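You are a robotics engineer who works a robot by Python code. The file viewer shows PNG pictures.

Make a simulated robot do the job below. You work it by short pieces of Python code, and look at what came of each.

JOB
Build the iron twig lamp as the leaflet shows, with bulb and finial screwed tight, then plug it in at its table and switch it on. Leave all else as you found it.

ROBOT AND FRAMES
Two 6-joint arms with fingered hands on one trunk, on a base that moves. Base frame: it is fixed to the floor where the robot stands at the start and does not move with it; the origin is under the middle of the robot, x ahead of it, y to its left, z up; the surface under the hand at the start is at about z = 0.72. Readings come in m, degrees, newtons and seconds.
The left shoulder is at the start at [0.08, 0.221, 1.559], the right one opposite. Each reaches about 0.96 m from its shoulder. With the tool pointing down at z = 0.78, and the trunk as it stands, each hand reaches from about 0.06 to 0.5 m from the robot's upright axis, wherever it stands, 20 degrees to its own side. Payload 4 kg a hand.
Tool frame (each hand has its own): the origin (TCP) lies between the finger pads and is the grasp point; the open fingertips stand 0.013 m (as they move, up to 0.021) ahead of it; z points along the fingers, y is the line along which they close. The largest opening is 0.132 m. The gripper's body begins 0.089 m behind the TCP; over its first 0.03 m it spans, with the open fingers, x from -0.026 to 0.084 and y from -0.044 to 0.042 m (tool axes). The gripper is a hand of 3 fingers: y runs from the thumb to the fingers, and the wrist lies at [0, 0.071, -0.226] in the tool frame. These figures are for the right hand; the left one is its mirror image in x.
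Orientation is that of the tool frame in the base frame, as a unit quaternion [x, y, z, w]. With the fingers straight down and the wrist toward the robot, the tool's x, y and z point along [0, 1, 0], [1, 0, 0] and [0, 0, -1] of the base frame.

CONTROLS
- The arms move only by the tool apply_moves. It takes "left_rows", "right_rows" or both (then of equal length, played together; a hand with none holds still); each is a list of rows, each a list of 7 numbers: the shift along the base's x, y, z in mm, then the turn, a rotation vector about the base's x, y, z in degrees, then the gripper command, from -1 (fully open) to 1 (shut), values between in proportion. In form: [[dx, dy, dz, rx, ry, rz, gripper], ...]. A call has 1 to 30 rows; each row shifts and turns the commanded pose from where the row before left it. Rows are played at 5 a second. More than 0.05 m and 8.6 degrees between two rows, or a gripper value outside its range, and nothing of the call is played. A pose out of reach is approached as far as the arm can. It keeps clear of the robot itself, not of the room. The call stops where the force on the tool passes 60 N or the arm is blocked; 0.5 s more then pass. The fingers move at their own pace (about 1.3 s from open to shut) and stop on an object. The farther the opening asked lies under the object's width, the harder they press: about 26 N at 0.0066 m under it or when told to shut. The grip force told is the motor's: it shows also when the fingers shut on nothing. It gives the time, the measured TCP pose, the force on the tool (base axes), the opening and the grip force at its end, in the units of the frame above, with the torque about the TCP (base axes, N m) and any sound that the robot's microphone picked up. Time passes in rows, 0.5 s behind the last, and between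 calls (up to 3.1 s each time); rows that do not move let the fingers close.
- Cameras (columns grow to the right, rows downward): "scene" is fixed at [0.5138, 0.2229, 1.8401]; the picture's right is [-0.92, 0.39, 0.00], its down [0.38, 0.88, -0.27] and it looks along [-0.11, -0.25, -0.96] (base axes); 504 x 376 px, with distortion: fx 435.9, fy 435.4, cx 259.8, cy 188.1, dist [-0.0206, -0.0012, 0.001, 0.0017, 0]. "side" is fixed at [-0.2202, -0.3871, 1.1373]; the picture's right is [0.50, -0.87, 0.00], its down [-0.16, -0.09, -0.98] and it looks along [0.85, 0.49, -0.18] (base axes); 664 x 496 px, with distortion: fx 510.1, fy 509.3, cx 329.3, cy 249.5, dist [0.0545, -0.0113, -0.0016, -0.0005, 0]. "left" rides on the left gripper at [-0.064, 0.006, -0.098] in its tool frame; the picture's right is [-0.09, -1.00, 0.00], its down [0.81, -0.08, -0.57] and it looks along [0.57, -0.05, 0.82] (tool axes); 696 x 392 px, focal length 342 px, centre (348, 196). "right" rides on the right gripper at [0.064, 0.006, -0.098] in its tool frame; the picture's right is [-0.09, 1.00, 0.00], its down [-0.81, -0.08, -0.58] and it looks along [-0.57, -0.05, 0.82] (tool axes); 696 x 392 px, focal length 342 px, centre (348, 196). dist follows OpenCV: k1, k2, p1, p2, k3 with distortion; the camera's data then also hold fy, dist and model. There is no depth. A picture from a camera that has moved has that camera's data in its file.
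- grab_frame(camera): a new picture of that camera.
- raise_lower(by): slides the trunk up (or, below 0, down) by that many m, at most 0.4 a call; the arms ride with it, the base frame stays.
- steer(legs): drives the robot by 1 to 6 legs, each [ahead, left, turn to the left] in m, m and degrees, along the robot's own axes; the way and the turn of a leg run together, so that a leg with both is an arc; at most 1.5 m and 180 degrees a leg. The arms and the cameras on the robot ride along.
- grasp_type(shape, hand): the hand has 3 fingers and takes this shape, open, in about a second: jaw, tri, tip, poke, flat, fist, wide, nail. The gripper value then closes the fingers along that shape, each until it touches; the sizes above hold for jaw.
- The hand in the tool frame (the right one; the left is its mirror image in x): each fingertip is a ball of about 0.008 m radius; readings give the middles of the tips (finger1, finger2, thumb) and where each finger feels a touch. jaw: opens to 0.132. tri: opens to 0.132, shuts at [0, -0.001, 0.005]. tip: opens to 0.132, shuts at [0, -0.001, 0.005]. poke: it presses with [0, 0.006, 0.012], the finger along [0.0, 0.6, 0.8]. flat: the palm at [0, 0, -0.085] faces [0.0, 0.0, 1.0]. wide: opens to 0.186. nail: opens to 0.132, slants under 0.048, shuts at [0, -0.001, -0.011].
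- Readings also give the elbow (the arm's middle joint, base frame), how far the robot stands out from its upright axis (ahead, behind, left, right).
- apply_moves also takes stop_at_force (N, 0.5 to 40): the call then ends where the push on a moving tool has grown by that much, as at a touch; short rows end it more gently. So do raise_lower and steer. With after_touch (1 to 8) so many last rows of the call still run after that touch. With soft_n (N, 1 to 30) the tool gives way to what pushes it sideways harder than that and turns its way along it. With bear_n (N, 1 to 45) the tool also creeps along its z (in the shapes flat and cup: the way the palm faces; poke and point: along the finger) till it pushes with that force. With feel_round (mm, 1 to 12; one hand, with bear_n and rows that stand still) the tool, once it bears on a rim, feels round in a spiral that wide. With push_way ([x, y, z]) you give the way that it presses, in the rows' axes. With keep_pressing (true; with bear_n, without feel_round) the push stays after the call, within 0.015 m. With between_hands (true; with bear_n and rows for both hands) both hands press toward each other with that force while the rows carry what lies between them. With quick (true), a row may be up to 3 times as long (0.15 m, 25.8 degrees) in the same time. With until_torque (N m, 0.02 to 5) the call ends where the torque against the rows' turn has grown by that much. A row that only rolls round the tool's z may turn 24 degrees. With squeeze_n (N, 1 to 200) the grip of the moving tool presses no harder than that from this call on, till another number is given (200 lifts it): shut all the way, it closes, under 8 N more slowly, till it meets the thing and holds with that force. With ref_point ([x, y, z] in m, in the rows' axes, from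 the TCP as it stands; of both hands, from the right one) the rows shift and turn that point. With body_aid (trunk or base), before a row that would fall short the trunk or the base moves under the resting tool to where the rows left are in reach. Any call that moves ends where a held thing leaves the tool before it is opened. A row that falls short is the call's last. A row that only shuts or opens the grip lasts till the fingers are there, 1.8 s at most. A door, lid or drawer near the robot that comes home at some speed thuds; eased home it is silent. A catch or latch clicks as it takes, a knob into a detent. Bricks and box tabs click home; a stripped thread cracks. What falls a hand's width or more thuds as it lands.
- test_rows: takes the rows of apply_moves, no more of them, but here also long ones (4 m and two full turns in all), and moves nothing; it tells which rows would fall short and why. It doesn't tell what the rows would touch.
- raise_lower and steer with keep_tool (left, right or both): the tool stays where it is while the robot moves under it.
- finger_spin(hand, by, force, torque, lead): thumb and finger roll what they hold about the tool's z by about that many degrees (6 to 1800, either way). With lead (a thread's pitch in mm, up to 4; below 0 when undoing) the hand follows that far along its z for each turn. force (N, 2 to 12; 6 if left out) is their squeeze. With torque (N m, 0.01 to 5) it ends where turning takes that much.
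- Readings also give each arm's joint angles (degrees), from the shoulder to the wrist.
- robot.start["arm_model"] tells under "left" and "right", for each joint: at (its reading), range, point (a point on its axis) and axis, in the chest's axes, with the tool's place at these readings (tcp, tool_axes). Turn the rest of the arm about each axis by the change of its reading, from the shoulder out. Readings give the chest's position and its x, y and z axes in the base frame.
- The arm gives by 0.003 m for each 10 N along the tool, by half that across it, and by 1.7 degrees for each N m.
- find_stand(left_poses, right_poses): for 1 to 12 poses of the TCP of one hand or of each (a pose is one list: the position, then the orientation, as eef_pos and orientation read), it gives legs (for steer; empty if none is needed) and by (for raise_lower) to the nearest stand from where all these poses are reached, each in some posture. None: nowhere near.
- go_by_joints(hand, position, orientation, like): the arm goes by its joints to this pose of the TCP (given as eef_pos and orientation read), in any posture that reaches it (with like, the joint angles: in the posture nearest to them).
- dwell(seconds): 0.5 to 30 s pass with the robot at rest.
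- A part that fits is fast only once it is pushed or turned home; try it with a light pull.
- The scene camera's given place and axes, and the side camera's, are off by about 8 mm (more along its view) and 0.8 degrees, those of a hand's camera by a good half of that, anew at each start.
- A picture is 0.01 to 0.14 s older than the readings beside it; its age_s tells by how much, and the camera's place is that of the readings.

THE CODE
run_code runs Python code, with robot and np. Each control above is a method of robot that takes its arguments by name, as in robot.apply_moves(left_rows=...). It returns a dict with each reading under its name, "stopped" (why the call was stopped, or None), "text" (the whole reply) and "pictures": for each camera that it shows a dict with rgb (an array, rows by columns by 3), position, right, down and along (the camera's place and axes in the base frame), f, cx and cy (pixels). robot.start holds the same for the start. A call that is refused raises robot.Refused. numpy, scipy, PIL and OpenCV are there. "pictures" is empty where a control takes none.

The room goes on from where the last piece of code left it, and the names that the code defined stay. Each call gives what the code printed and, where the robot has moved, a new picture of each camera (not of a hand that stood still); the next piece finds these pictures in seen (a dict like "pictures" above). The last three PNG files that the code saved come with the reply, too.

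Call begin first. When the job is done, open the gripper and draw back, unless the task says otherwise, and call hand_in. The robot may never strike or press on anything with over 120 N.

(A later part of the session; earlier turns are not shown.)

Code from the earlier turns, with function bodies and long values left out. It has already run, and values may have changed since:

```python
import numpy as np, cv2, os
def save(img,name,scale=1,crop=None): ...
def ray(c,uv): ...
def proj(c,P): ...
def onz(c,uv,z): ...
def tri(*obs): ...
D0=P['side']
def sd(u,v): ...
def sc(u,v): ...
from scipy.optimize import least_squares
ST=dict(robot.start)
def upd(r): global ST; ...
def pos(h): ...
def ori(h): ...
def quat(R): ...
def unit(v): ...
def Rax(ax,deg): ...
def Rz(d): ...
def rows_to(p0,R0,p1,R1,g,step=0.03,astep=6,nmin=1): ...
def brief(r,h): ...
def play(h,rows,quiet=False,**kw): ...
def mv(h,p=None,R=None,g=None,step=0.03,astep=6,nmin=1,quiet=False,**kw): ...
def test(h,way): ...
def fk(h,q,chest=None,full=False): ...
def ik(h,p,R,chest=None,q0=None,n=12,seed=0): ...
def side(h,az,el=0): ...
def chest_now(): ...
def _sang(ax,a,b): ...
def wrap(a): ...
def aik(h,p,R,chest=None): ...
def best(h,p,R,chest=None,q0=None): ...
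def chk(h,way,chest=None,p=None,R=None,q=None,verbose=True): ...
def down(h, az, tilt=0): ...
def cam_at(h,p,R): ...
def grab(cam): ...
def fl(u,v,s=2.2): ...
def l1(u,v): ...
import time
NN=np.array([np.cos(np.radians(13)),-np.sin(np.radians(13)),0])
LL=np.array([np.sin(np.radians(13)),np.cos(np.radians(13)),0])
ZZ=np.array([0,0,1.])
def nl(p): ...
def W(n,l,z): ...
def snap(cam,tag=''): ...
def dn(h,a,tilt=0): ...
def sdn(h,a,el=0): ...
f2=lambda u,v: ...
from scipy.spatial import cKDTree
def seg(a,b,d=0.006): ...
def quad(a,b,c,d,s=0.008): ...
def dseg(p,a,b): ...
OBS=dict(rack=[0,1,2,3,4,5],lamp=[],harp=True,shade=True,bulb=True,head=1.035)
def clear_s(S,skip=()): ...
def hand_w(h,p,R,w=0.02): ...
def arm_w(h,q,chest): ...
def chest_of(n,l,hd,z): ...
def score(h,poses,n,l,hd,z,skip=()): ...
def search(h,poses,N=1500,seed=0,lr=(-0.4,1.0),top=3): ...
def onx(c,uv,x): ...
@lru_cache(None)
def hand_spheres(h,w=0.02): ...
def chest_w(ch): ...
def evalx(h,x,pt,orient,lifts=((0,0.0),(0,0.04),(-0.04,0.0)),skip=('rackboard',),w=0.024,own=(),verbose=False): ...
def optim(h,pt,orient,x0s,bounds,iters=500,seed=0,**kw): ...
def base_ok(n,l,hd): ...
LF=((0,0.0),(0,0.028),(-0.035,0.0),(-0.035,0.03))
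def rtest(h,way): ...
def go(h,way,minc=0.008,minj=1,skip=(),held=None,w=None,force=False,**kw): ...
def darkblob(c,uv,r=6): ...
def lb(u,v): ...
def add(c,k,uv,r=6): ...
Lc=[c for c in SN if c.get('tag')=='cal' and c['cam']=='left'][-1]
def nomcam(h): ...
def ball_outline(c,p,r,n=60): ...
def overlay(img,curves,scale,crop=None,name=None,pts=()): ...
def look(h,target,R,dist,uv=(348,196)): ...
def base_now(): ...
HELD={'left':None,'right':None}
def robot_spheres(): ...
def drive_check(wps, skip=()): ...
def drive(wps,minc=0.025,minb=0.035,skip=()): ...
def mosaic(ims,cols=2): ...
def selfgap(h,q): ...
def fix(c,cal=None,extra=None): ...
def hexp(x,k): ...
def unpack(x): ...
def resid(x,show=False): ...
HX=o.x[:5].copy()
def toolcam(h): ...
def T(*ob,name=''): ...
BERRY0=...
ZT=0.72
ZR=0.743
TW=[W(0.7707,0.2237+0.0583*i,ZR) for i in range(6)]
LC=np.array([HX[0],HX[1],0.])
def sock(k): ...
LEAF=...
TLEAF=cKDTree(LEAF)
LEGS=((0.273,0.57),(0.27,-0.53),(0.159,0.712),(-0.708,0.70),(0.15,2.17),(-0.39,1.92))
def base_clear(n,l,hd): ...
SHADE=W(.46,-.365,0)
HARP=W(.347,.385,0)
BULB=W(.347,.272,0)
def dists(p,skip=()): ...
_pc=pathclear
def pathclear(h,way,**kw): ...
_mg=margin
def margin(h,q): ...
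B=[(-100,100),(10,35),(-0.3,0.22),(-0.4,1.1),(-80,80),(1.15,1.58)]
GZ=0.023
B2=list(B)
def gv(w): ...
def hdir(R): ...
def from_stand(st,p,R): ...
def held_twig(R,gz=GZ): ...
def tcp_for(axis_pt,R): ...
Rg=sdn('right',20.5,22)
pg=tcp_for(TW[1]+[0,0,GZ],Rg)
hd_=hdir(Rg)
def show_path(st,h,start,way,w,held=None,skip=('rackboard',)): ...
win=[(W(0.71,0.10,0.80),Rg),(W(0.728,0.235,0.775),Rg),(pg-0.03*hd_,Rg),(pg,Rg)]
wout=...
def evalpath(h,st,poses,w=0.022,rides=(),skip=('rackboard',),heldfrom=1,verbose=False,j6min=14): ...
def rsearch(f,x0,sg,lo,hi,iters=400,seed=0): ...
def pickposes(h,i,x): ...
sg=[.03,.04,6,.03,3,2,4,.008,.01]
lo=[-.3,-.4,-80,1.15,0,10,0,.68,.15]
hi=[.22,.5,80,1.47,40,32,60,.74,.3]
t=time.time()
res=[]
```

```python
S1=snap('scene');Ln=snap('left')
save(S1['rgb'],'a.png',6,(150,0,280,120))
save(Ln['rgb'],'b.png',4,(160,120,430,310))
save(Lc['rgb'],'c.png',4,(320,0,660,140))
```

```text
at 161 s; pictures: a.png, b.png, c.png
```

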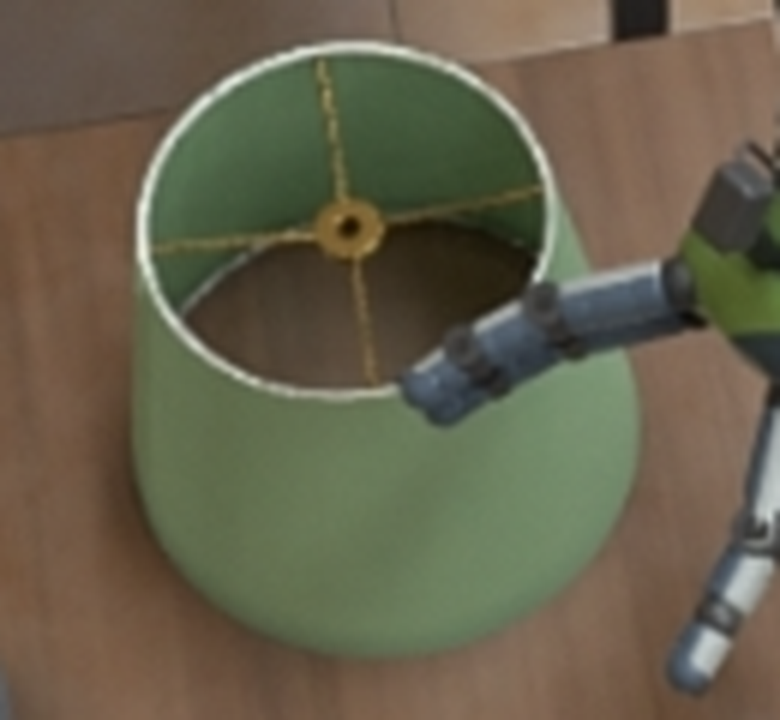

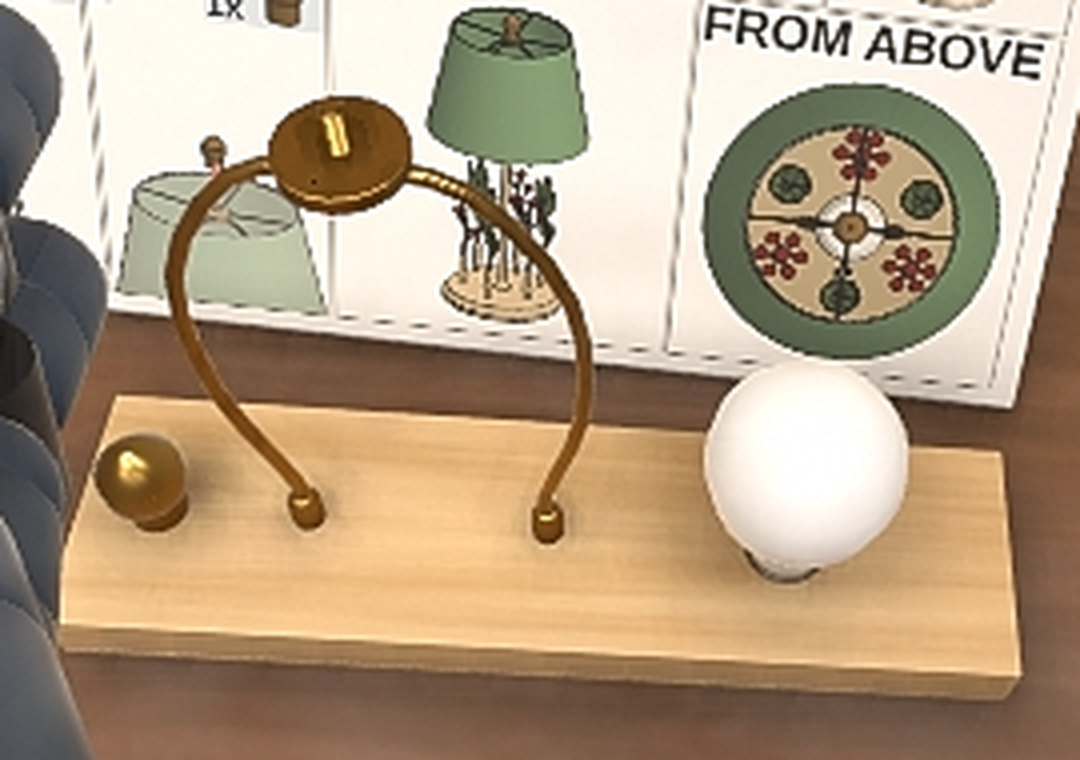

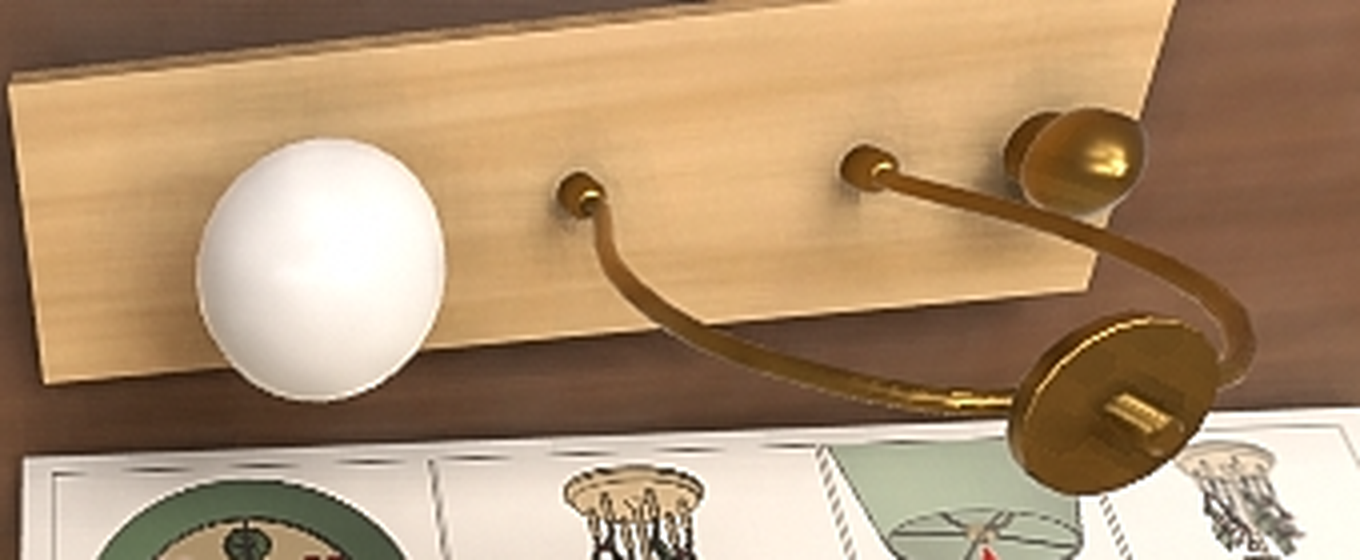

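```python
def cp_(x0,y0,s): return lambda u,v:(x0+(u+0.5)/s-0.5,y0+(v+0.5)/s-0.5)
A_=cp_(150,0,6);B_=cp_(160,120,4);C_=cp_(320,0,4)
def fitcircle(obs_,x0,fixz=None):
    def f(x):
        z=fixz if fixz is not None else x[3]
        return [np.linalg.norm(onz(fix(c),uv,z)[:2]-x[:2])-x[2] for c,uv in obs_]
    o=least_squares(f,x0[:3] if fixz is not None else x0);return o.x,np.abs(o.fun).max()
xb,e=fitcircle([(S1,A_(*uv)) for uv in ((135,450),(165,550),(250,630),(370,660),(500,632),(600,545),(640,440))],[.37,-.45,.12],0.722);print('bottom',nl([*xb[:2],0]),xb,e)
xt,e=fitcircle([(S1,A_(*uv)) for uv in ((143,230),(200,105),(345,47),(480,95),(550,200),(180,335),(340,396))]+[(D0,uv) for uv in ((595,399),(620,384),(655,380),(610,420),(650,435))],[.37,-.45,.09,.89]);print('top',nl([*xt[:2],xt[3]]),xt,e)
print('hub',[nl(onz(fix(S1),A_(350,227),z)) for z in (xt[3],xt[3]-.01)])
hs=T((Ln,B_(330,112)),(Lc,C_(1168,428)),(D0,sd(195,259)),name='harp stud top')
hd0=T((Ln,B_(340,150)),(Lc,C_(1115,403)),name='harp disc')
ha=T((Ln,B_(307,514)),(Lc,C_(858,167)),name='harp leg L foot')
hb=T((Ln,B_(547,529)),(Lc,C_(577,193)),name='harp leg R foot')
fb=T((Ln,B_(141,478)),(Lc,C_(1083,162)),(D0,sd(127,538)),name='finial')
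bb=T((Ln,B_(807,462)),(Lc,C_(322,270)),(S1,(297,281)),(D0,sd(339,568)),name='bulb')
```

```text
bottom [ 0.4631 -0.373   0.    ] [ 0.3673 -0.4676  0.123 ] 0.0011399414075349557
top [ 0.4655 -0.376   0.8891] [ 0.3689 -0.4711  0.0852  0.8891] 0.009734625042402828
hub [array([ 0.4622, -0.3697,  0.8891]), array([ 0.4623, -0.377 ,  0.8791])]
harp stud top nl [0.3516 0.3829 0.9348] err mm [0.2 1.8 1.6]
harp disc nl [0.3496 0.3816 0.9248] err mm [0.2 0.2]
harp leg L foot nl [0.3512 0.4213 0.74  ] err mm [0.5 0.5]
harp leg R foot nl [0.3507 0.3441 0.742 ] err mm [0.1 0.1]
finial nl [0.3509 0.4682 0.7609] err mm [0.6 1.2 1.8]
bulb nl [0.3508 0.2654 0.7992] err mm [0.6 1.5 1.4 1. ]
at 161 s; pictures: none, as the robot has not moved
```

```python
SHADE=W(.463,-.374,0);HARP=W(.351,.383,0);BULB=W(.351,.2654,0)
_d2=dists
def dists(p,skip=()):
    D=_d2(p,tuple(skip)+('sidecam',))
    if 'shade' in D:
        r=np.linalg.norm(p[:,:2]-SHADE[:2],axis=1);q=np.c_[r,p[:,2],np.zeros(len(r))]
        D['shade']=np.minimum(dseg(q,np.array([0,.892,0]),np.array([.086,.892,0])),dseg(q,np.array([.086,.892,0]),np.array([.124,.72,0])))
    return D
OBS['rack']=[0,2,3,4,5]
rides=(.05,.1,.15,.2)
f=lambda x: evalpath('right',x[:4],pickposes('right',1,x),rides=rides,j6min=16)
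fx,XP1=rsearch(f,[0.11,-0.17,42,1.235,20.7,23,48,0.715,0.285],sg,[-.3,-.4,30,1.15,15,18,0,.68,.15],[.22,.5,45,1.47,24,24,60,.74,.3],500)
print(fx,np.round(XP1,3).tolist());evalpath('right',XP1[:4],pickposes('right',1,XP1),rides=rides,verbose=True)
PP=pickposes('right',1,XP1)
stH=(*XP1[:3],XP1[3]+0.30)
pr,Rr=from_stand(XP1[:4],*PP[-1]);print('right pre',nl(pr))
cp,cR=chest_now()
def relpose(p,R): cp,cR=chest_now();return cp+cR@np.array(p),cR@R
PARKL=((0.42,0.62,-0.22),side('left',45,20));PARKR=((0.42,-0.62,-0.22),side('right',-45,20))
print(pathclear('left',[relpose(*PARKL)]))
```

```text
0.028256524448747256 [0.117, -0.175, 43.406, 1.221, 20.83, 19.964, 58.783, 0.716, 0.3]
    [0.767 0.28  0.768] 0 q [-14.  19.   0.  71.  18. -16.  85.] fing 0.007 tw0 body 0.025 ('leaflet', 6) held 1.000 ()
    [0.767 0.28  0.794] 0 q [-14.  19.   0.  76.  14. -21.  89.] fing 0.007 tw0 body 0.027 ('tw0', 3) held 0.012 ('tw0', 11)
    [0.752 0.275 0.794] 0 q [-15.  17.   0.  79.  11. -21.  92.] fing 0.014 tw0 body 0.022 ('leaflet', 6) held 0.009 ('tw0', 11)
    [0.734 0.287 0.795] 0 q [ -9.  15.   0.  81.  53. -36.  48.] fing 0.022 tw0 body 0.024 ('leaflet', 5) held 0.015 ('tw2', 9)
    [0.716 0.3   0.796] 0 q [ -4.  19.   0.  76.  68. -57.  30.] fing 0.027 tw2 body 0.036 ('leaflet', 5) held 0.018 ('tw2', 9)
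    [0.716 0.3   0.796] 0.05 q [ -4.  19.   0.  76.  68. -57.  30.] fing 0.013 tw0 body 0.042 ('tw0', 0) held 0.018 ('tw2', 9)
    [0.716 0.3   0.796] 0.1 q [ -4.  19.   0.  76.  68. -57.  30.] fing 0.012 tw0 body 0.047 ('leaflet', 5) held 0.029 ('tw2', 9)
    [0.716 0.3   0.796] 0.15 q [ -4.  19.   0.  76.  68. -57.  30.] fing 0.029 tw0 body 0.030 ('leaflet', 5) held 0.031 ('tw2', 0)
    [0.716 0.3   0.796] 0.2 q [ -4.  19.   0.  76.  68. -57.  30.] fing 0.059 tw2 body 0.053 ('leaflet', 5) held 0.045 ('tw2', 0)
right pre [0.5511 0.1082 0.9841]
  -> [0.062 0.698 1.189] q [ 64.   5.   0. 132.  58. -83.  67.] jm 7 jump 2 | body 0.233 ('harp', 0) | fing 0.137 ('harp', 0) 
(0.1414732948003815, np.float64(7.325762566874715), array([ 64.1977,   5.4624,   0.    , 131.8598,  58.13  , -82.9862,  66.5249]))
at 161 s; pictures: none, as the robot has not moved
```

```python
OBS['rack']=[0,1,2,3,4,5]
n0,l0,h0=base_now();drive([(n0,l0,h0,0.145)])
go('left',[relpose(*PARKL)])
pr,Rr=from_stand(XP1[:4],*PP[-1])
play('right',[[0,0,0,0,0,0,gv(0.024)]]*2)
go('right',[(pr,Rr)])
n0,l0,h0=base_now()
drive([(-0.10,XP1[1],h0,0),(-0.10,XP1[1],XP1[2],0),(XP1[0]-0.03,XP1[1],XP1[2],0)])
print(ST['text'])
```

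```text
drive [-0.206   0.0002 13.1     0.145 ] base 0.209 [('0.148', 'harp', 0), ('0.066', 'head', 36), ('0.417', 'rear', 3)]
base [-0.206  0.    13.1  ] chest z 1.5526
  -> [0.062 0.697 1.332] q [ 64.   5.   0. 132.  58. -83.  67.] jm 7 jump 2 | body 0.260 ('other', 23) | fing 0.262 ('harp', 0) 
left pos [0.2159 0.6641 1.333 ] F [-0.2, -0.7, 0.9] T [-0.01, 0.02, -0.02] w 0.1313 gf 0.0 q [65.1, 4.9, 0.0, 132.9, 59.0, -83.6, 66.6] stopped: None
right pos [ 0.3548 -0.2447  1.1344] F [-0.3, 1.2, -0.7] T [-0.01, -0.04, -0.02] w 0.0232 gf 0.0 q [34.2, -3.5, 0.0, 106.0, 75.5, -96.2, 24.3] stopped: None
  -> [0.551 0.108 1.128] q [ -4.  19.   0.  76.  68. -57.  30.] jm 21 jump 2 | body 0.083 ('head', 1) | fing 0.075 ('head', 36) 
right pos [ 0.5615 -0.0188  1.1283] F [0.0, -0.1, -0.2] T [0.01, 0.0, -0.01] w 0.0234 gf 0.0 q [-3.5, 18.5, 0.0, 77.3, 68.0, -57.2, 30.5] stopped: None
  drive [-0.1    -0.1753 13.1     0.    ] base 0.154 [('0.406', 'head', 77), ('0.086', 'head', 52), ('0.502', 'rear', 3)]
  drive [-0.1    -0.1753 43.406   0.    ] base 0.160 [('0.406', 'rear', 77), ('0.107', 'head', 61), ('0.526', 'head', 3)]
  drive [ 0.0871 -0.1753 43.406   0.    ] base 0.077 [('0.374', 'head', 77), ('0.112', 'head', 85), ('0.399', 'head', 3)]
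base [ 0.09  -0.175 43.7  ] chest z 1.554
clock: 180.2
left_eef_pos: [0.0933, 0.5543, 1.3323]
left_orientation: [-0.501, 0.649, 0.35, 0.454]
left_contact_force: [-0.6, 0.0, -0.1]
left_torque: [0.02, 0.0, 0.0]
left_width: 0.1313
left_grasp_force: 0.0
left_shape: jaw
left_fingertips: [[-0.0123, 0.0737, 0.0048], [0.0117, 0.074, 0.0052], [0.0003, -0.0753, 0.0033]]
left_joint angles: [65.3, 4.8, 0.0, 133.0, 59.2, -83.7, 66.6]
left_elbow: [-0.0027, 0.1097, 1.1839]
right_eef_pos: [0.7364, 0.1426, 1.1278]
right_orientation: [0.753, 0.319, 0.529, -0.226]
right_contact_force: [-0.2, 0.2, -1.1]
right_torque: [0.01, 0.03, -0.01]
right_width: 0.0234
right_grasp_force: 0.0
right_shape: jaw
right_fingertips: [[0.0118, 0.0192, 0.0051], [-0.0123, 0.0197, 0.0047], [-0.0004, -0.0205, 0.0029]]
right_joint angles: [-3.5, 18.4, 0.0, 77.2, 68.3, -57.0, 30.0]
right_elbow: [0.3518, -0.2574, 1.2096]
trunk travel left (down, up): [-0.806, 0.034]
robot x, y, heading: [0.0486, -0.1912, 30.7]
stands out: [0.792, 0.29, 0.691, 0.295]
chest position: [0.0478, -0.1886, 1.554]
chest axes: [[0.8612, 0.5082, -0.0013], [-0.5082, 0.8612, -0.0013], [0.0005, 0.0018, 1.0]]
at 180 s; pictures: scene, right, left, side
```

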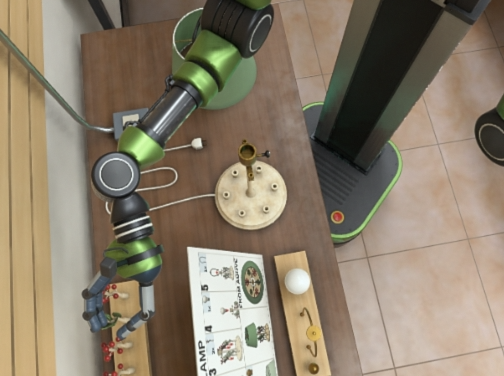

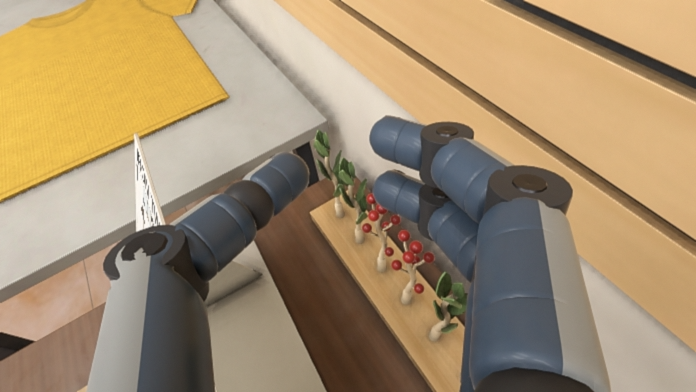

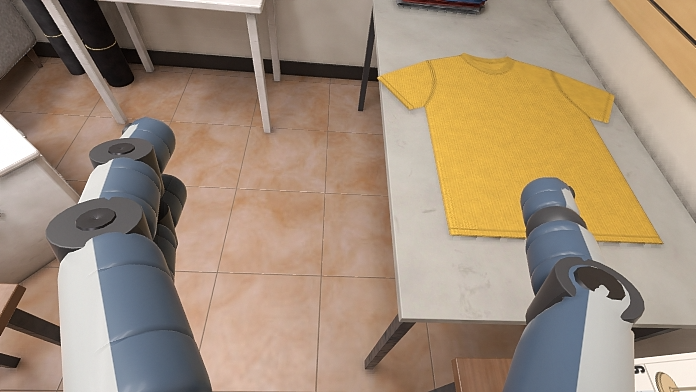

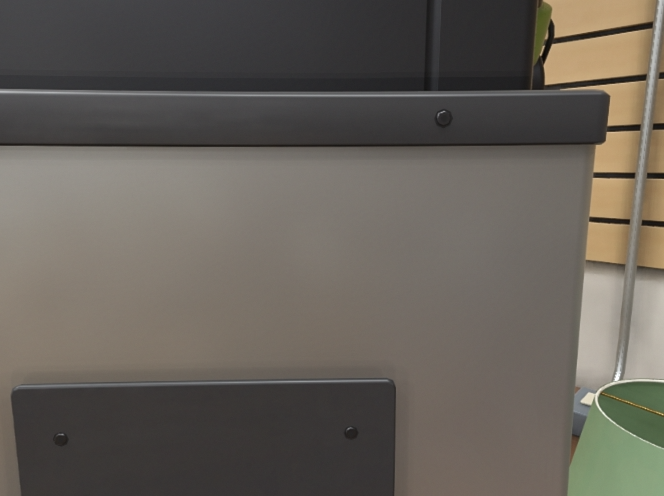

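```python
OBS['rack']=[0,1,2,3,4,5]
n0,l0,h0=base_now()
drive([(XP1[0],XP1[1],h0,0)])
dz=ST['chest position'][2]-XP1[3]
go('right',[(PP[-1][0]+[0,0,dz],PP[-1][1])])
n0,l0,h0=base_now()
drive_check([(n0,l0,h0,-dz)])
r=upd(robot.raise_lower(by=-0.17,stop_at_force=8));brief(r,'right');print(nl(pos('right')),ST['chest position'])
```

```text
drive [ 0.1171 -0.1753 43.7     0.    ] base 0.047 [('0.349', 'head', 77), ('0.093', 'wall', 3), ('0.381', 'head', 3)]
base [ 0.115 -0.177 43.4  ] chest z 1.5523
  -> [0.716 0.3   1.127] q [ -3.  19.   0.  77.  68. -57.  30.] jm 46 jump 1 | body 0.116 ('wall', 11) | fing 0.089 ('wall', 3) 
right pos [0.7652 0.1297 1.1258] F [0.1, 0.9, -0.2] T [-0.03, 0.03, -0.02] w 0.0234 gf 0.1 q [-2.9, 17.9, 0.0, 77.6, 68.5, -57.6, 29.7] stopped: None
  drive [ 0.115  -0.1766 43.4    -0.3313] base 0.049 [('0.195', 'table', 77), ('-0.002', 'tw1', 3), ('0.203', 'head', 3)]
right pos [0.7657 0.1308 0.9572] F [0.4, 0.4, 1.3] T [0.02, -0.02, 0.02] w 0.0234 gf 0.1 q [-3.0, 18.0, 0.0, 77.3, 68.6, -57.4, 29.5] stopped: None
[0.7167 0.2997 0.9572] [0.0749, -0.1947, 1.3827]
at 194 s; pictures: scene, right, left, side
```

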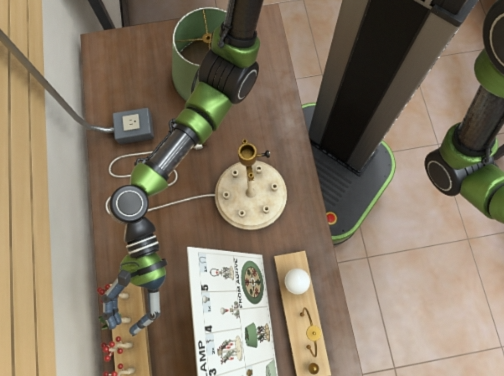

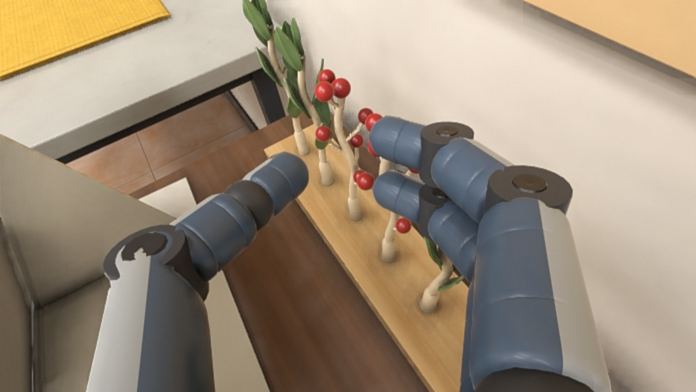

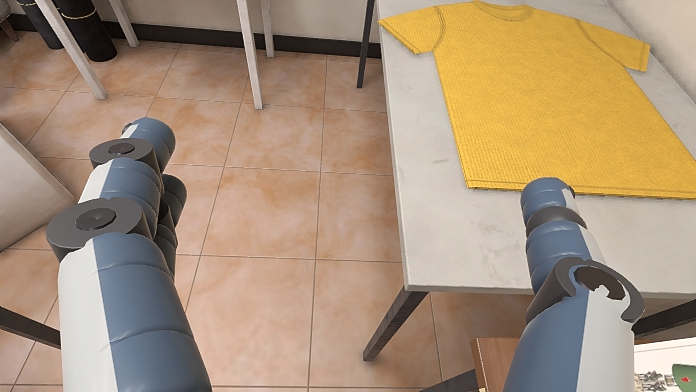

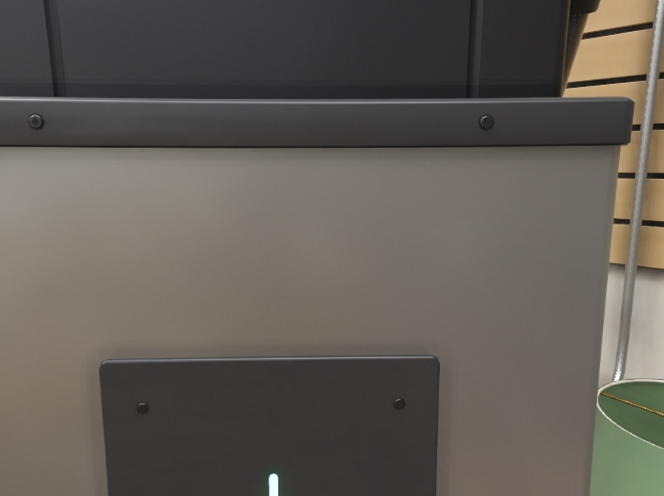

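```python
go('right',[(pos('right')-0.012*NN-0.008*LL,ori('right'))])
dz=ST['chest position'][2]-XP1[3]
n0,l0,h0=base_now()
c,b=drive_check([(n0,l0,h0,-dz)])
if c>0.006:
    r=upd(robot.raise_lower(by=-0.09,stop_at_force=5));brief(r,'right');print(nl(pos('right')),ST['chest position'])
    Ra1=snap('right');Sa=snap('scene')
    if not r['stopped']:
        r=upd(robot.raise_lower(by=float(-(dz-0.09)),stop_at_force=5));brief(r,'right');print(nl(pos('right')),ST['chest position'])
Rg,pg=PP[0][1],PP[0][0];hd_=hdir(Rg)
win=[(W(0.722,0.278,0.785),sdn('right',40,20)),(pg-0.028*hd_+[0,0,0.004],Rg),(pg,Rg)]
pathclear('right',win,skip=('rackboard',))
```

```text
-> [0.705 0.292 0.957] q [ -3.  16.   0.  80.  68. -57.  31.] jm 43 jump 2 | body 0.022 ('leaflet', 5) | fing 0.019 ('tw1', 16) 
right pos [0.752  0.1251 0.9557] F [-0.9, 0.4, -0.3] T [-0.04, -0.01, -0.04] w 0.0234 gf 0.1 q [-3.3, 15.7, 0.0, 80.6, 67.9, -57.4, 30.8] stopped: None
  drive [ 0.115  -0.1766 43.5    -0.1617] base 0.049 [('0.193', 'table', 77), ('0.011', 'tw1', 3), ('0.202', 'head', 3)]
right pos [0.7514 0.1254 0.866 ] F [-1.0, -1.0, 0.2] T [0.0, 0.01, -0.01] w 0.0234 gf 0.1 q [-3.3, 15.6, 0.0, 80.9, 67.8, -57.5, 31.0] stopped: None
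[0.7039 0.2912 0.866 ] [0.0743, -0.1947, 1.2931]
right pos [0.7507 0.1249 0.7938] F [0.5, 0.6, 1.1] T [0.01, -0.02, 0.0] w 0.0234 gf 0.1 q [-3.3, 15.6, 0.0, 81.0, 67.7, -57.5, 31.1] stopped: None
[0.7034 0.2906 0.7938] [0.0746, -0.1952, 1.2223]
  -> [0.722 0.278 0.785] q [ -9.  13.   0.  83.  54. -36.  47.] jm 40 jump 4 | body 0.014 ('leaflet', 5) | fing 0.015 ('tw1', 0) 
  -> [0.74  0.27  0.772] q [-16.  15.   0.  77.  10. -18.  93.] jm 40 jump 12 | body 0.011 ('leaflet', 5) | fing 0.015 ('tw1', 0) 
  -> [0.767 0.28  0.768] q [-14.  19.   0.  71.  18. -16.  84.] jm 44 jump 4 | body 0.018 ('leaflet', 6) | fing 0.005 ('tw1', 32)
at 206 s; pictures: scene, right, left, side
```

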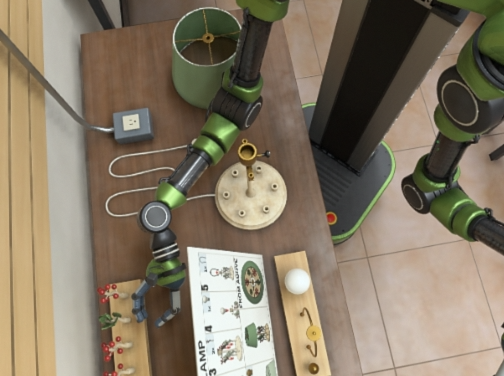

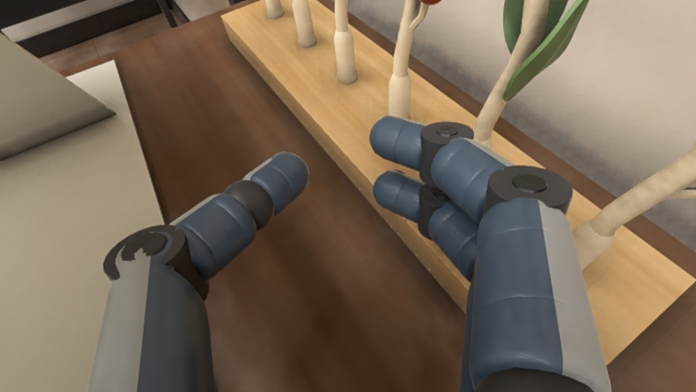

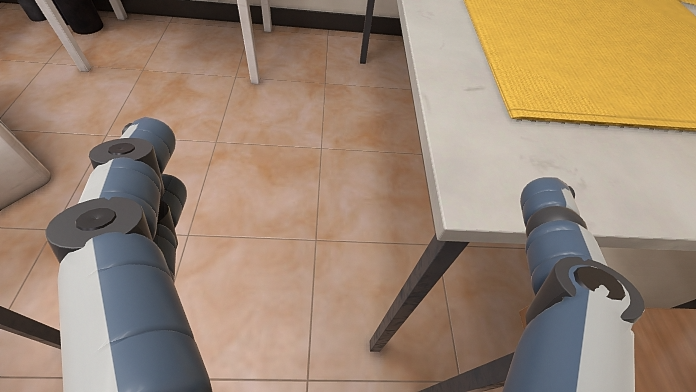

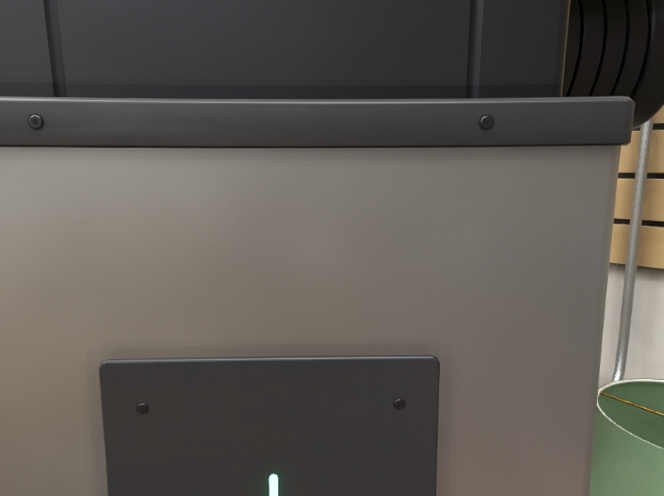

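```python
def circle3(c0,r,ax=ZZ,n=40):
    a=unit(np.cross(ax,[0.9,0.1,0.2]));b=np.cross(unit(ax),a);t=np.linspace(0,2*np.pi,n)
    return np.array(c0)+r*(np.cos(t)[:,None]*a+np.sin(t)[:,None]*b)
def cyl_curves(c,p0,p1,r):
    cf=fix(c) if 'cam' in c else c;ax=unit(np.array(p1)-p0);s=unit(np.cross(ax,np.array(p0)-cf['position']))
    return [proj(cf,circle3(p0,r,ax)),proj(cf,circle3(p1,r,ax)),proj(cf,[p0+s*r,p1+s*r]),proj(cf,[p0-s*r,p1-s*r])]
win=[(W(0.726,0.281,0.785),sdn('right',40,20)),(pg-0.021*hd_+[0,0,0.003],Rg)]
go('right',win,skip=('rackboard',),minc=0.006,step=0.008,astep=2,stop_at_force=6)
c=snap('right');Rg1=c
overlay(c['rgb'],sum([cyl_curves(c,TW[i],TW[i]+[0,0,.03],0.006) for i in (0,1,2)],[]),3,(140,0,600,300),'a.png');
```

```text
-> [0.726 0.281 0.785] q [ -9.  14.   0.  82.  54. -36.  47.] jm 41 jump 4 | body 0.016 ('leaflet', 5) | fing 0.013 ('tw1', 0) 
  -> [0.747 0.273 0.771] q [-15.  16.   0.  76.  12. -18.  91.] jm 41 jump 12 | body 0.015 ('leaflet', 5) | fing 0.010 ('tw1', 0) 
right pos [0.7892 0.0966 0.7703] F [-0.1, 0.5, 0.2] T [0.01, 0.0, -0.01] w 0.0234 gf 0.0 q [-15.5, 15.5, 0.0, 77.2, 9.7, -18.0, 92.9] stopped: None
at 211 s; pictures: scene, right, side, a.png
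```

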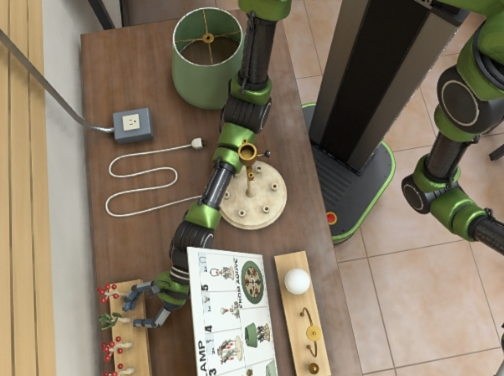

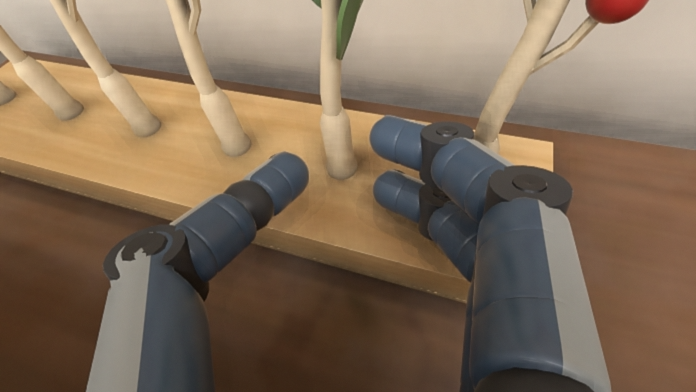

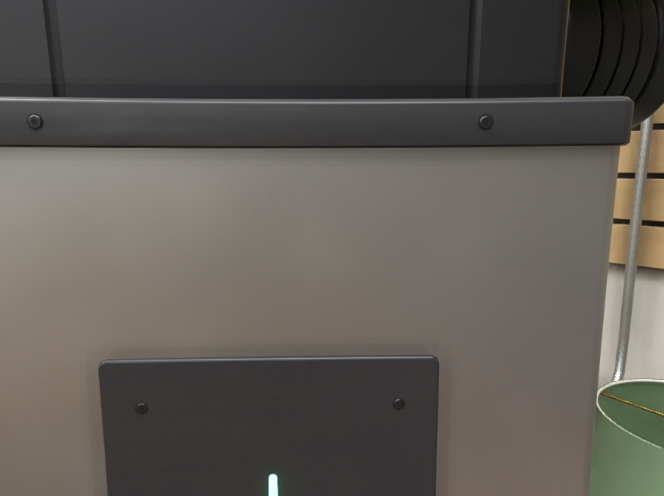

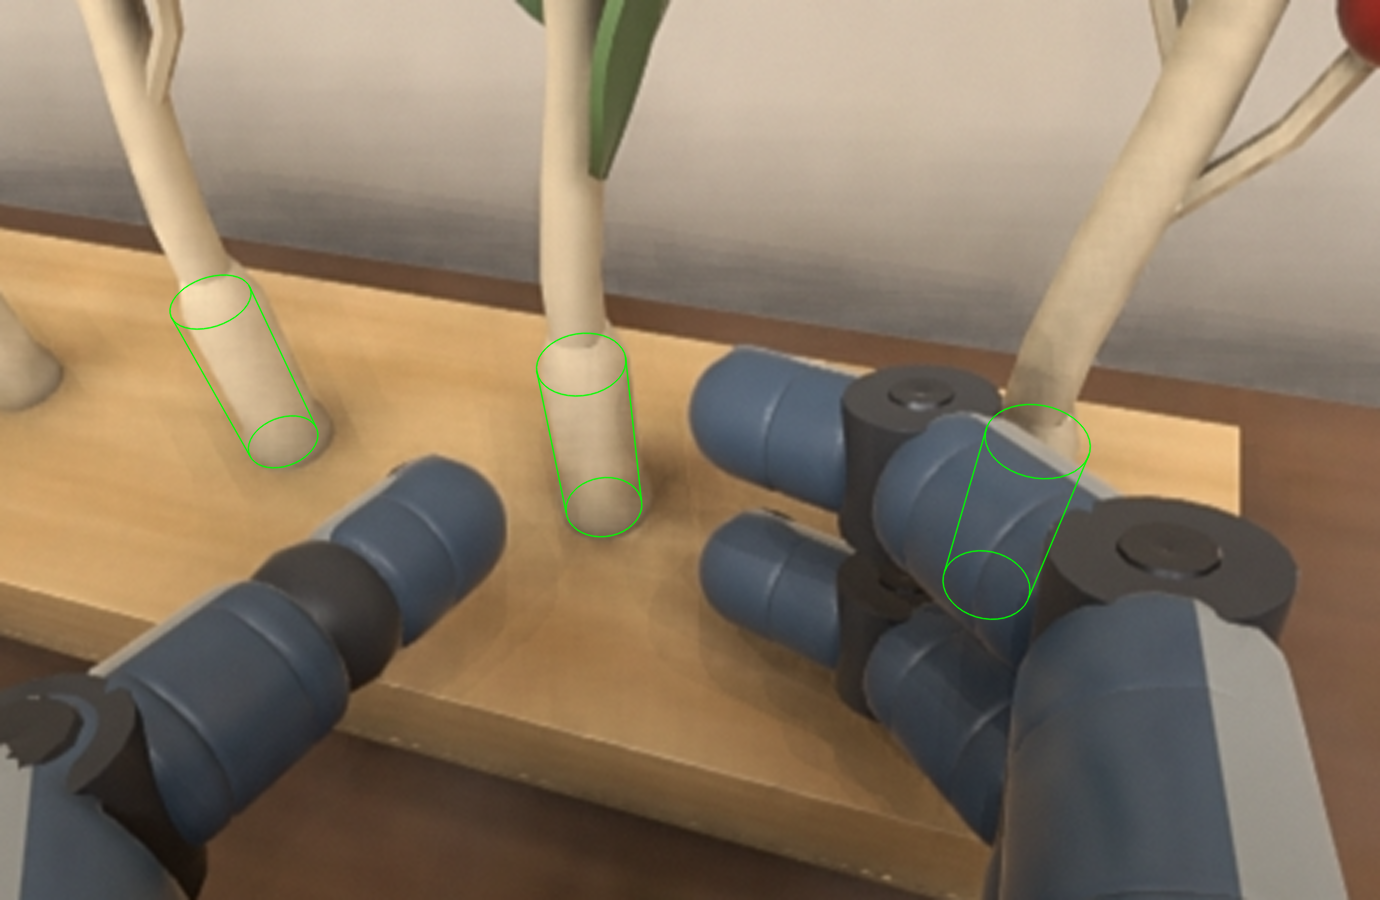

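```python
GZ=0.0215
pg=tcp_for(TW[1]+[0,0,GZ]-0.0005*LL+0.0003*NN,Rg)
r=mv('right',pg,Rg,step=0.005,stop_at_force=4)
print(nl(pos('right')-pg)*1000)
c=snap('right')
a=overlay(c['rgb'],cyl_curves(c,TW[1],TW[1]+[0,0,.03],0.0065),3,(220,60,500,260))
r=play('right',[[0,0,0,0,0,0,1]]*3,squeeze_n=8)
print(r['text'])
c=snap('right')
b=overlay(c['rgb'],cyl_curves(c,TW[1],TW[1]+[0,0,.03],0.0065),3,(220,60,500,260))
save(np.hstack([a,b]),'a.png')
```

```text
right pos [0.8107 0.1009 0.7667] F [-0.2, -0.4, -0.9] T [-0.01, -0.04, -0.01] w 0.0234 gf 0.1 q [-13.8, 18.4, 0.0, 72.4, 17.9, -16.8, 84.2] stopped: None
[0.3531 0.7526 0.5953]
right pos [0.8107 0.1009 0.7671] F [0.4, -0.1, 0.9] T [-0.01, 0.06, 0.01] w 0.0072 gf 8.3 q [-13.7, 18.4, 0.0, 72.4, 18.0, -16.8, 84.2] stopped: None
clock: 213.9
left_eef_pos: [0.1188, 0.5492, 0.9994]
left_orientation: [-0.501, 0.649, 0.35, 0.453]
left_contact_force: [-1.2, 0.6, 0.5]
left_mean force: [0.03, 0.05, -0.2]
left_torque: [-0.01, -0.01, -0.01]
left_width: 0.1313
left_grasp_force: 0.0
left_shape: jaw
left_fingertips: [[-0.0123, 0.0737, 0.0048], [0.0117, 0.074, 0.0052], [0.0003, -0.0753, 0.0033]]
left_joint angles: [65.3, 4.9, 0.0, 133.0, 59.2, -83.8, 66.6]
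left_elbow: [0.0232, 0.1017, 0.8503]
right_eef_pos: [0.8107, 0.1009, 0.7671]
right_orientation: [0.816, 0.057, 0.573, -0.039]
right_contact_force: [0.4, -0.1, 0.9]
right_mean force: [-0.13, 0.29, 0.02]
right_torque: [-0.01, 0.06, 0.01]
right_width: 0.0072
right_grasp_force: 8.3
right_shape: jaw
right_fingertips: [[0.0117, 0.0124, 0.0058], [-0.0125, 0.0119, 0.005], [-0.0003, -0.012, 0.0043]]
right_touch: [[0.0087, 0.0071, 0.0038], [-0.0116, 0.0062, 0.0067], [0.0004, -0.0062, 0.0045]]
right_joint angles: [-13.7, 18.4, 0.0, 72.4, 18.0, -16.8, 84.2]
right_elbow: [0.3625, -0.2409, 0.8776]
right joints allow a turn about the tool's z of: [160.0, -360.0]
trunk travel left (down, up): [-0.474, 0.366]
robot x, y, heading: [0.0723, -0.1979, 30.5]
stands out: [0.81, 0.29, 0.69, 0.306]
chest position: [0.0745, -0.195, 1.2224]
chest axes: [[0.8612, 0.5083, -0.002], [-0.5083, 0.8612, -0.001], [0.0012, 0.0018, 1.0]]
at 214 s; pictures: scene, right, side, a.png
```

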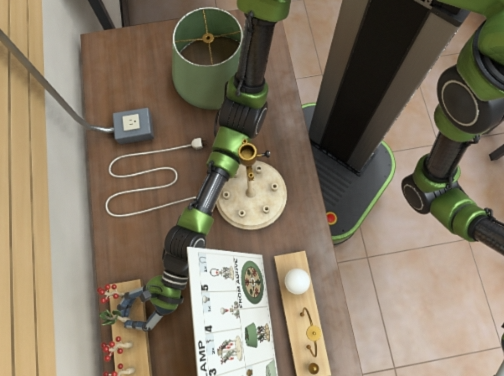

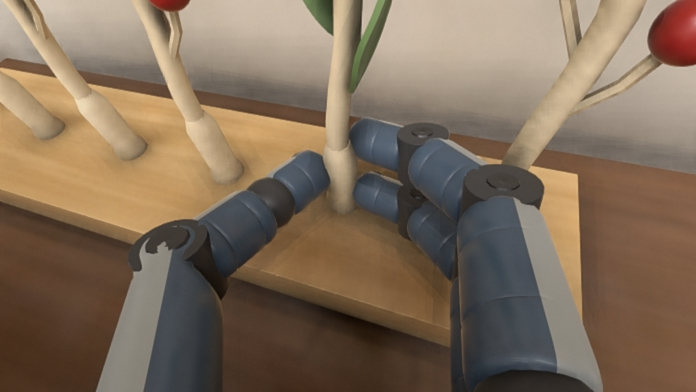

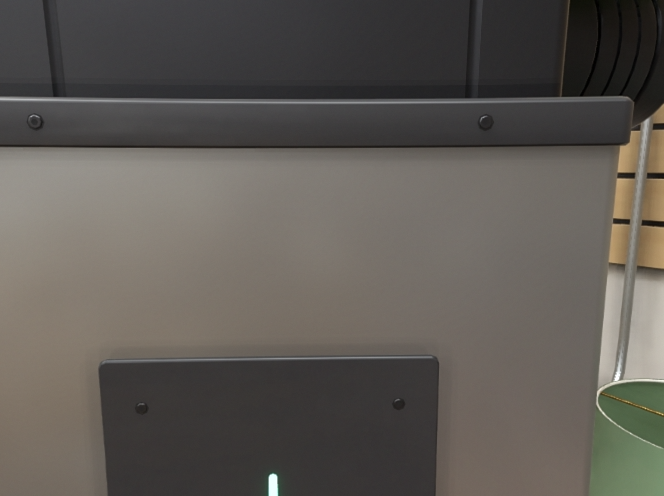

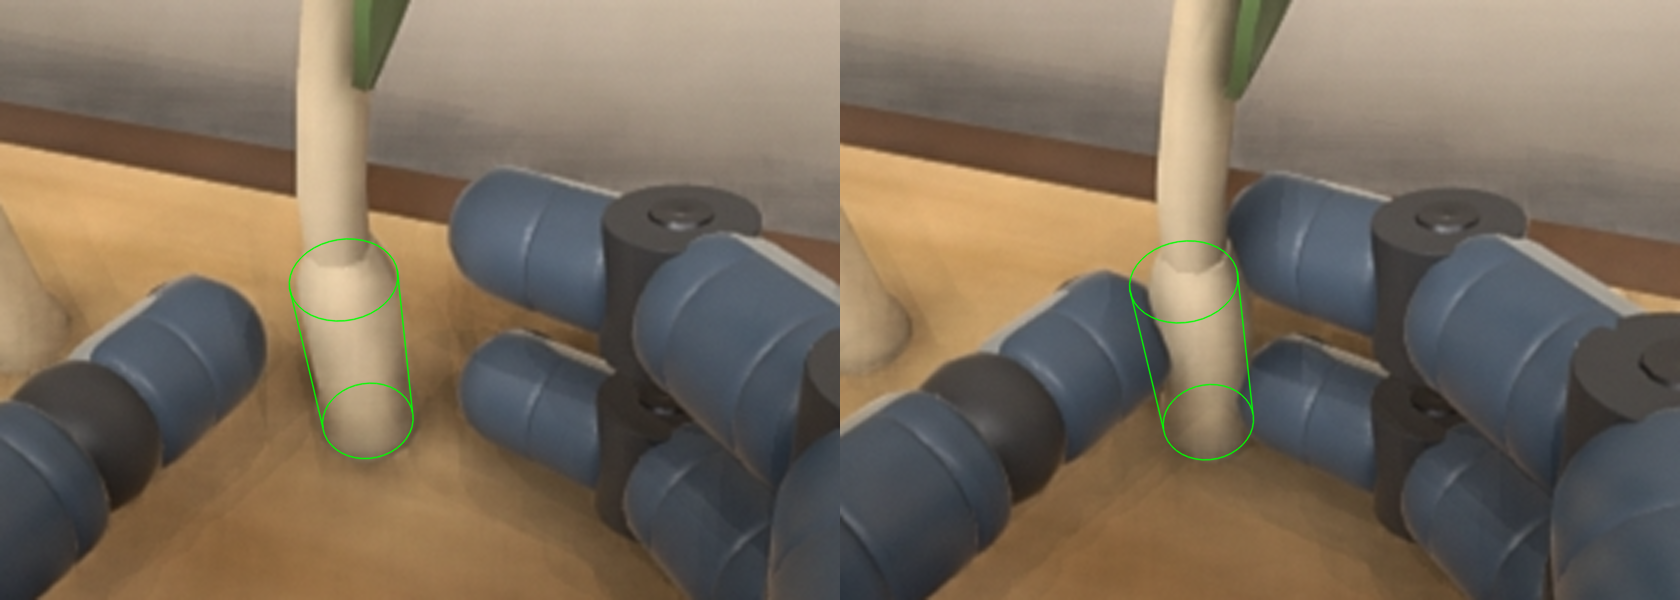

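```python
r=play('right',[[0,0,0,0,0,0,1]]*2,squeeze_n=16)
ims=[snap('right')]
r=play('right',[[0,0,2,0,0,0,1]]*6+[[0,0,0,0,0,0,1]]*2,stop_at_force=8);print(r.get('right_mean force'),r.get('right_touch'))
ims.append(snap('right'))
if not r['stopped']:
    r=play('right',[[0,0,2,0,0,0,1]]*7+[[0,0,0,0,0,0,1]]*2,stop_at_force=8);print(r.get('right_mean force'),r.get('right_touch'))
    ims.append(snap('right'))
save(np.hstack([overlay(c['rgb'],[],3,(260,0,440,300)) for c in ims]),'a.png')
```

```text
right pos [0.8107 0.1009 0.7672] F [0.5, 0.2, -0.2] T [-0.03, 0.03, -0.03] w 0.0076 gf 15.6 q [-13.7, 18.4, 0.0, 72.4, 18.0, -16.8, 84.2] stopped: None
right pos [0.81   0.1013 0.7773] F [-0.2, -0.3, -1.3] T [0.0, 0.03, 0.0] w 0.0078 gf 16.1 q [-13.8, 18.3, 0.0, 74.5, 16.1, -18.7, 86.3] stopped: None
[-0.24, -0.32, -0.55] [[0.0091, 0.007, 0.004], [-0.0097, 0.006, 0.0061], [0.0005, -0.0052, 0.0043]]
right pos [0.8102 0.1008 0.7927] F [0.4, 1.0, 0.2] T [0.01, 0.0, 0.02] w 0.0075 gf 15.9 q [-13.8, 18.1, 0.0, 77.2, 14.3, -21.0, 88.1] stopped: None
[0.5, 0.15, -0.5] [[0.0092, 0.0071, 0.0038], [-0.0098, 0.0061, 0.0074], [0.0005, -0.0055, 0.0037]]
at 218 s; pictures: scene, right, side, a.png
```

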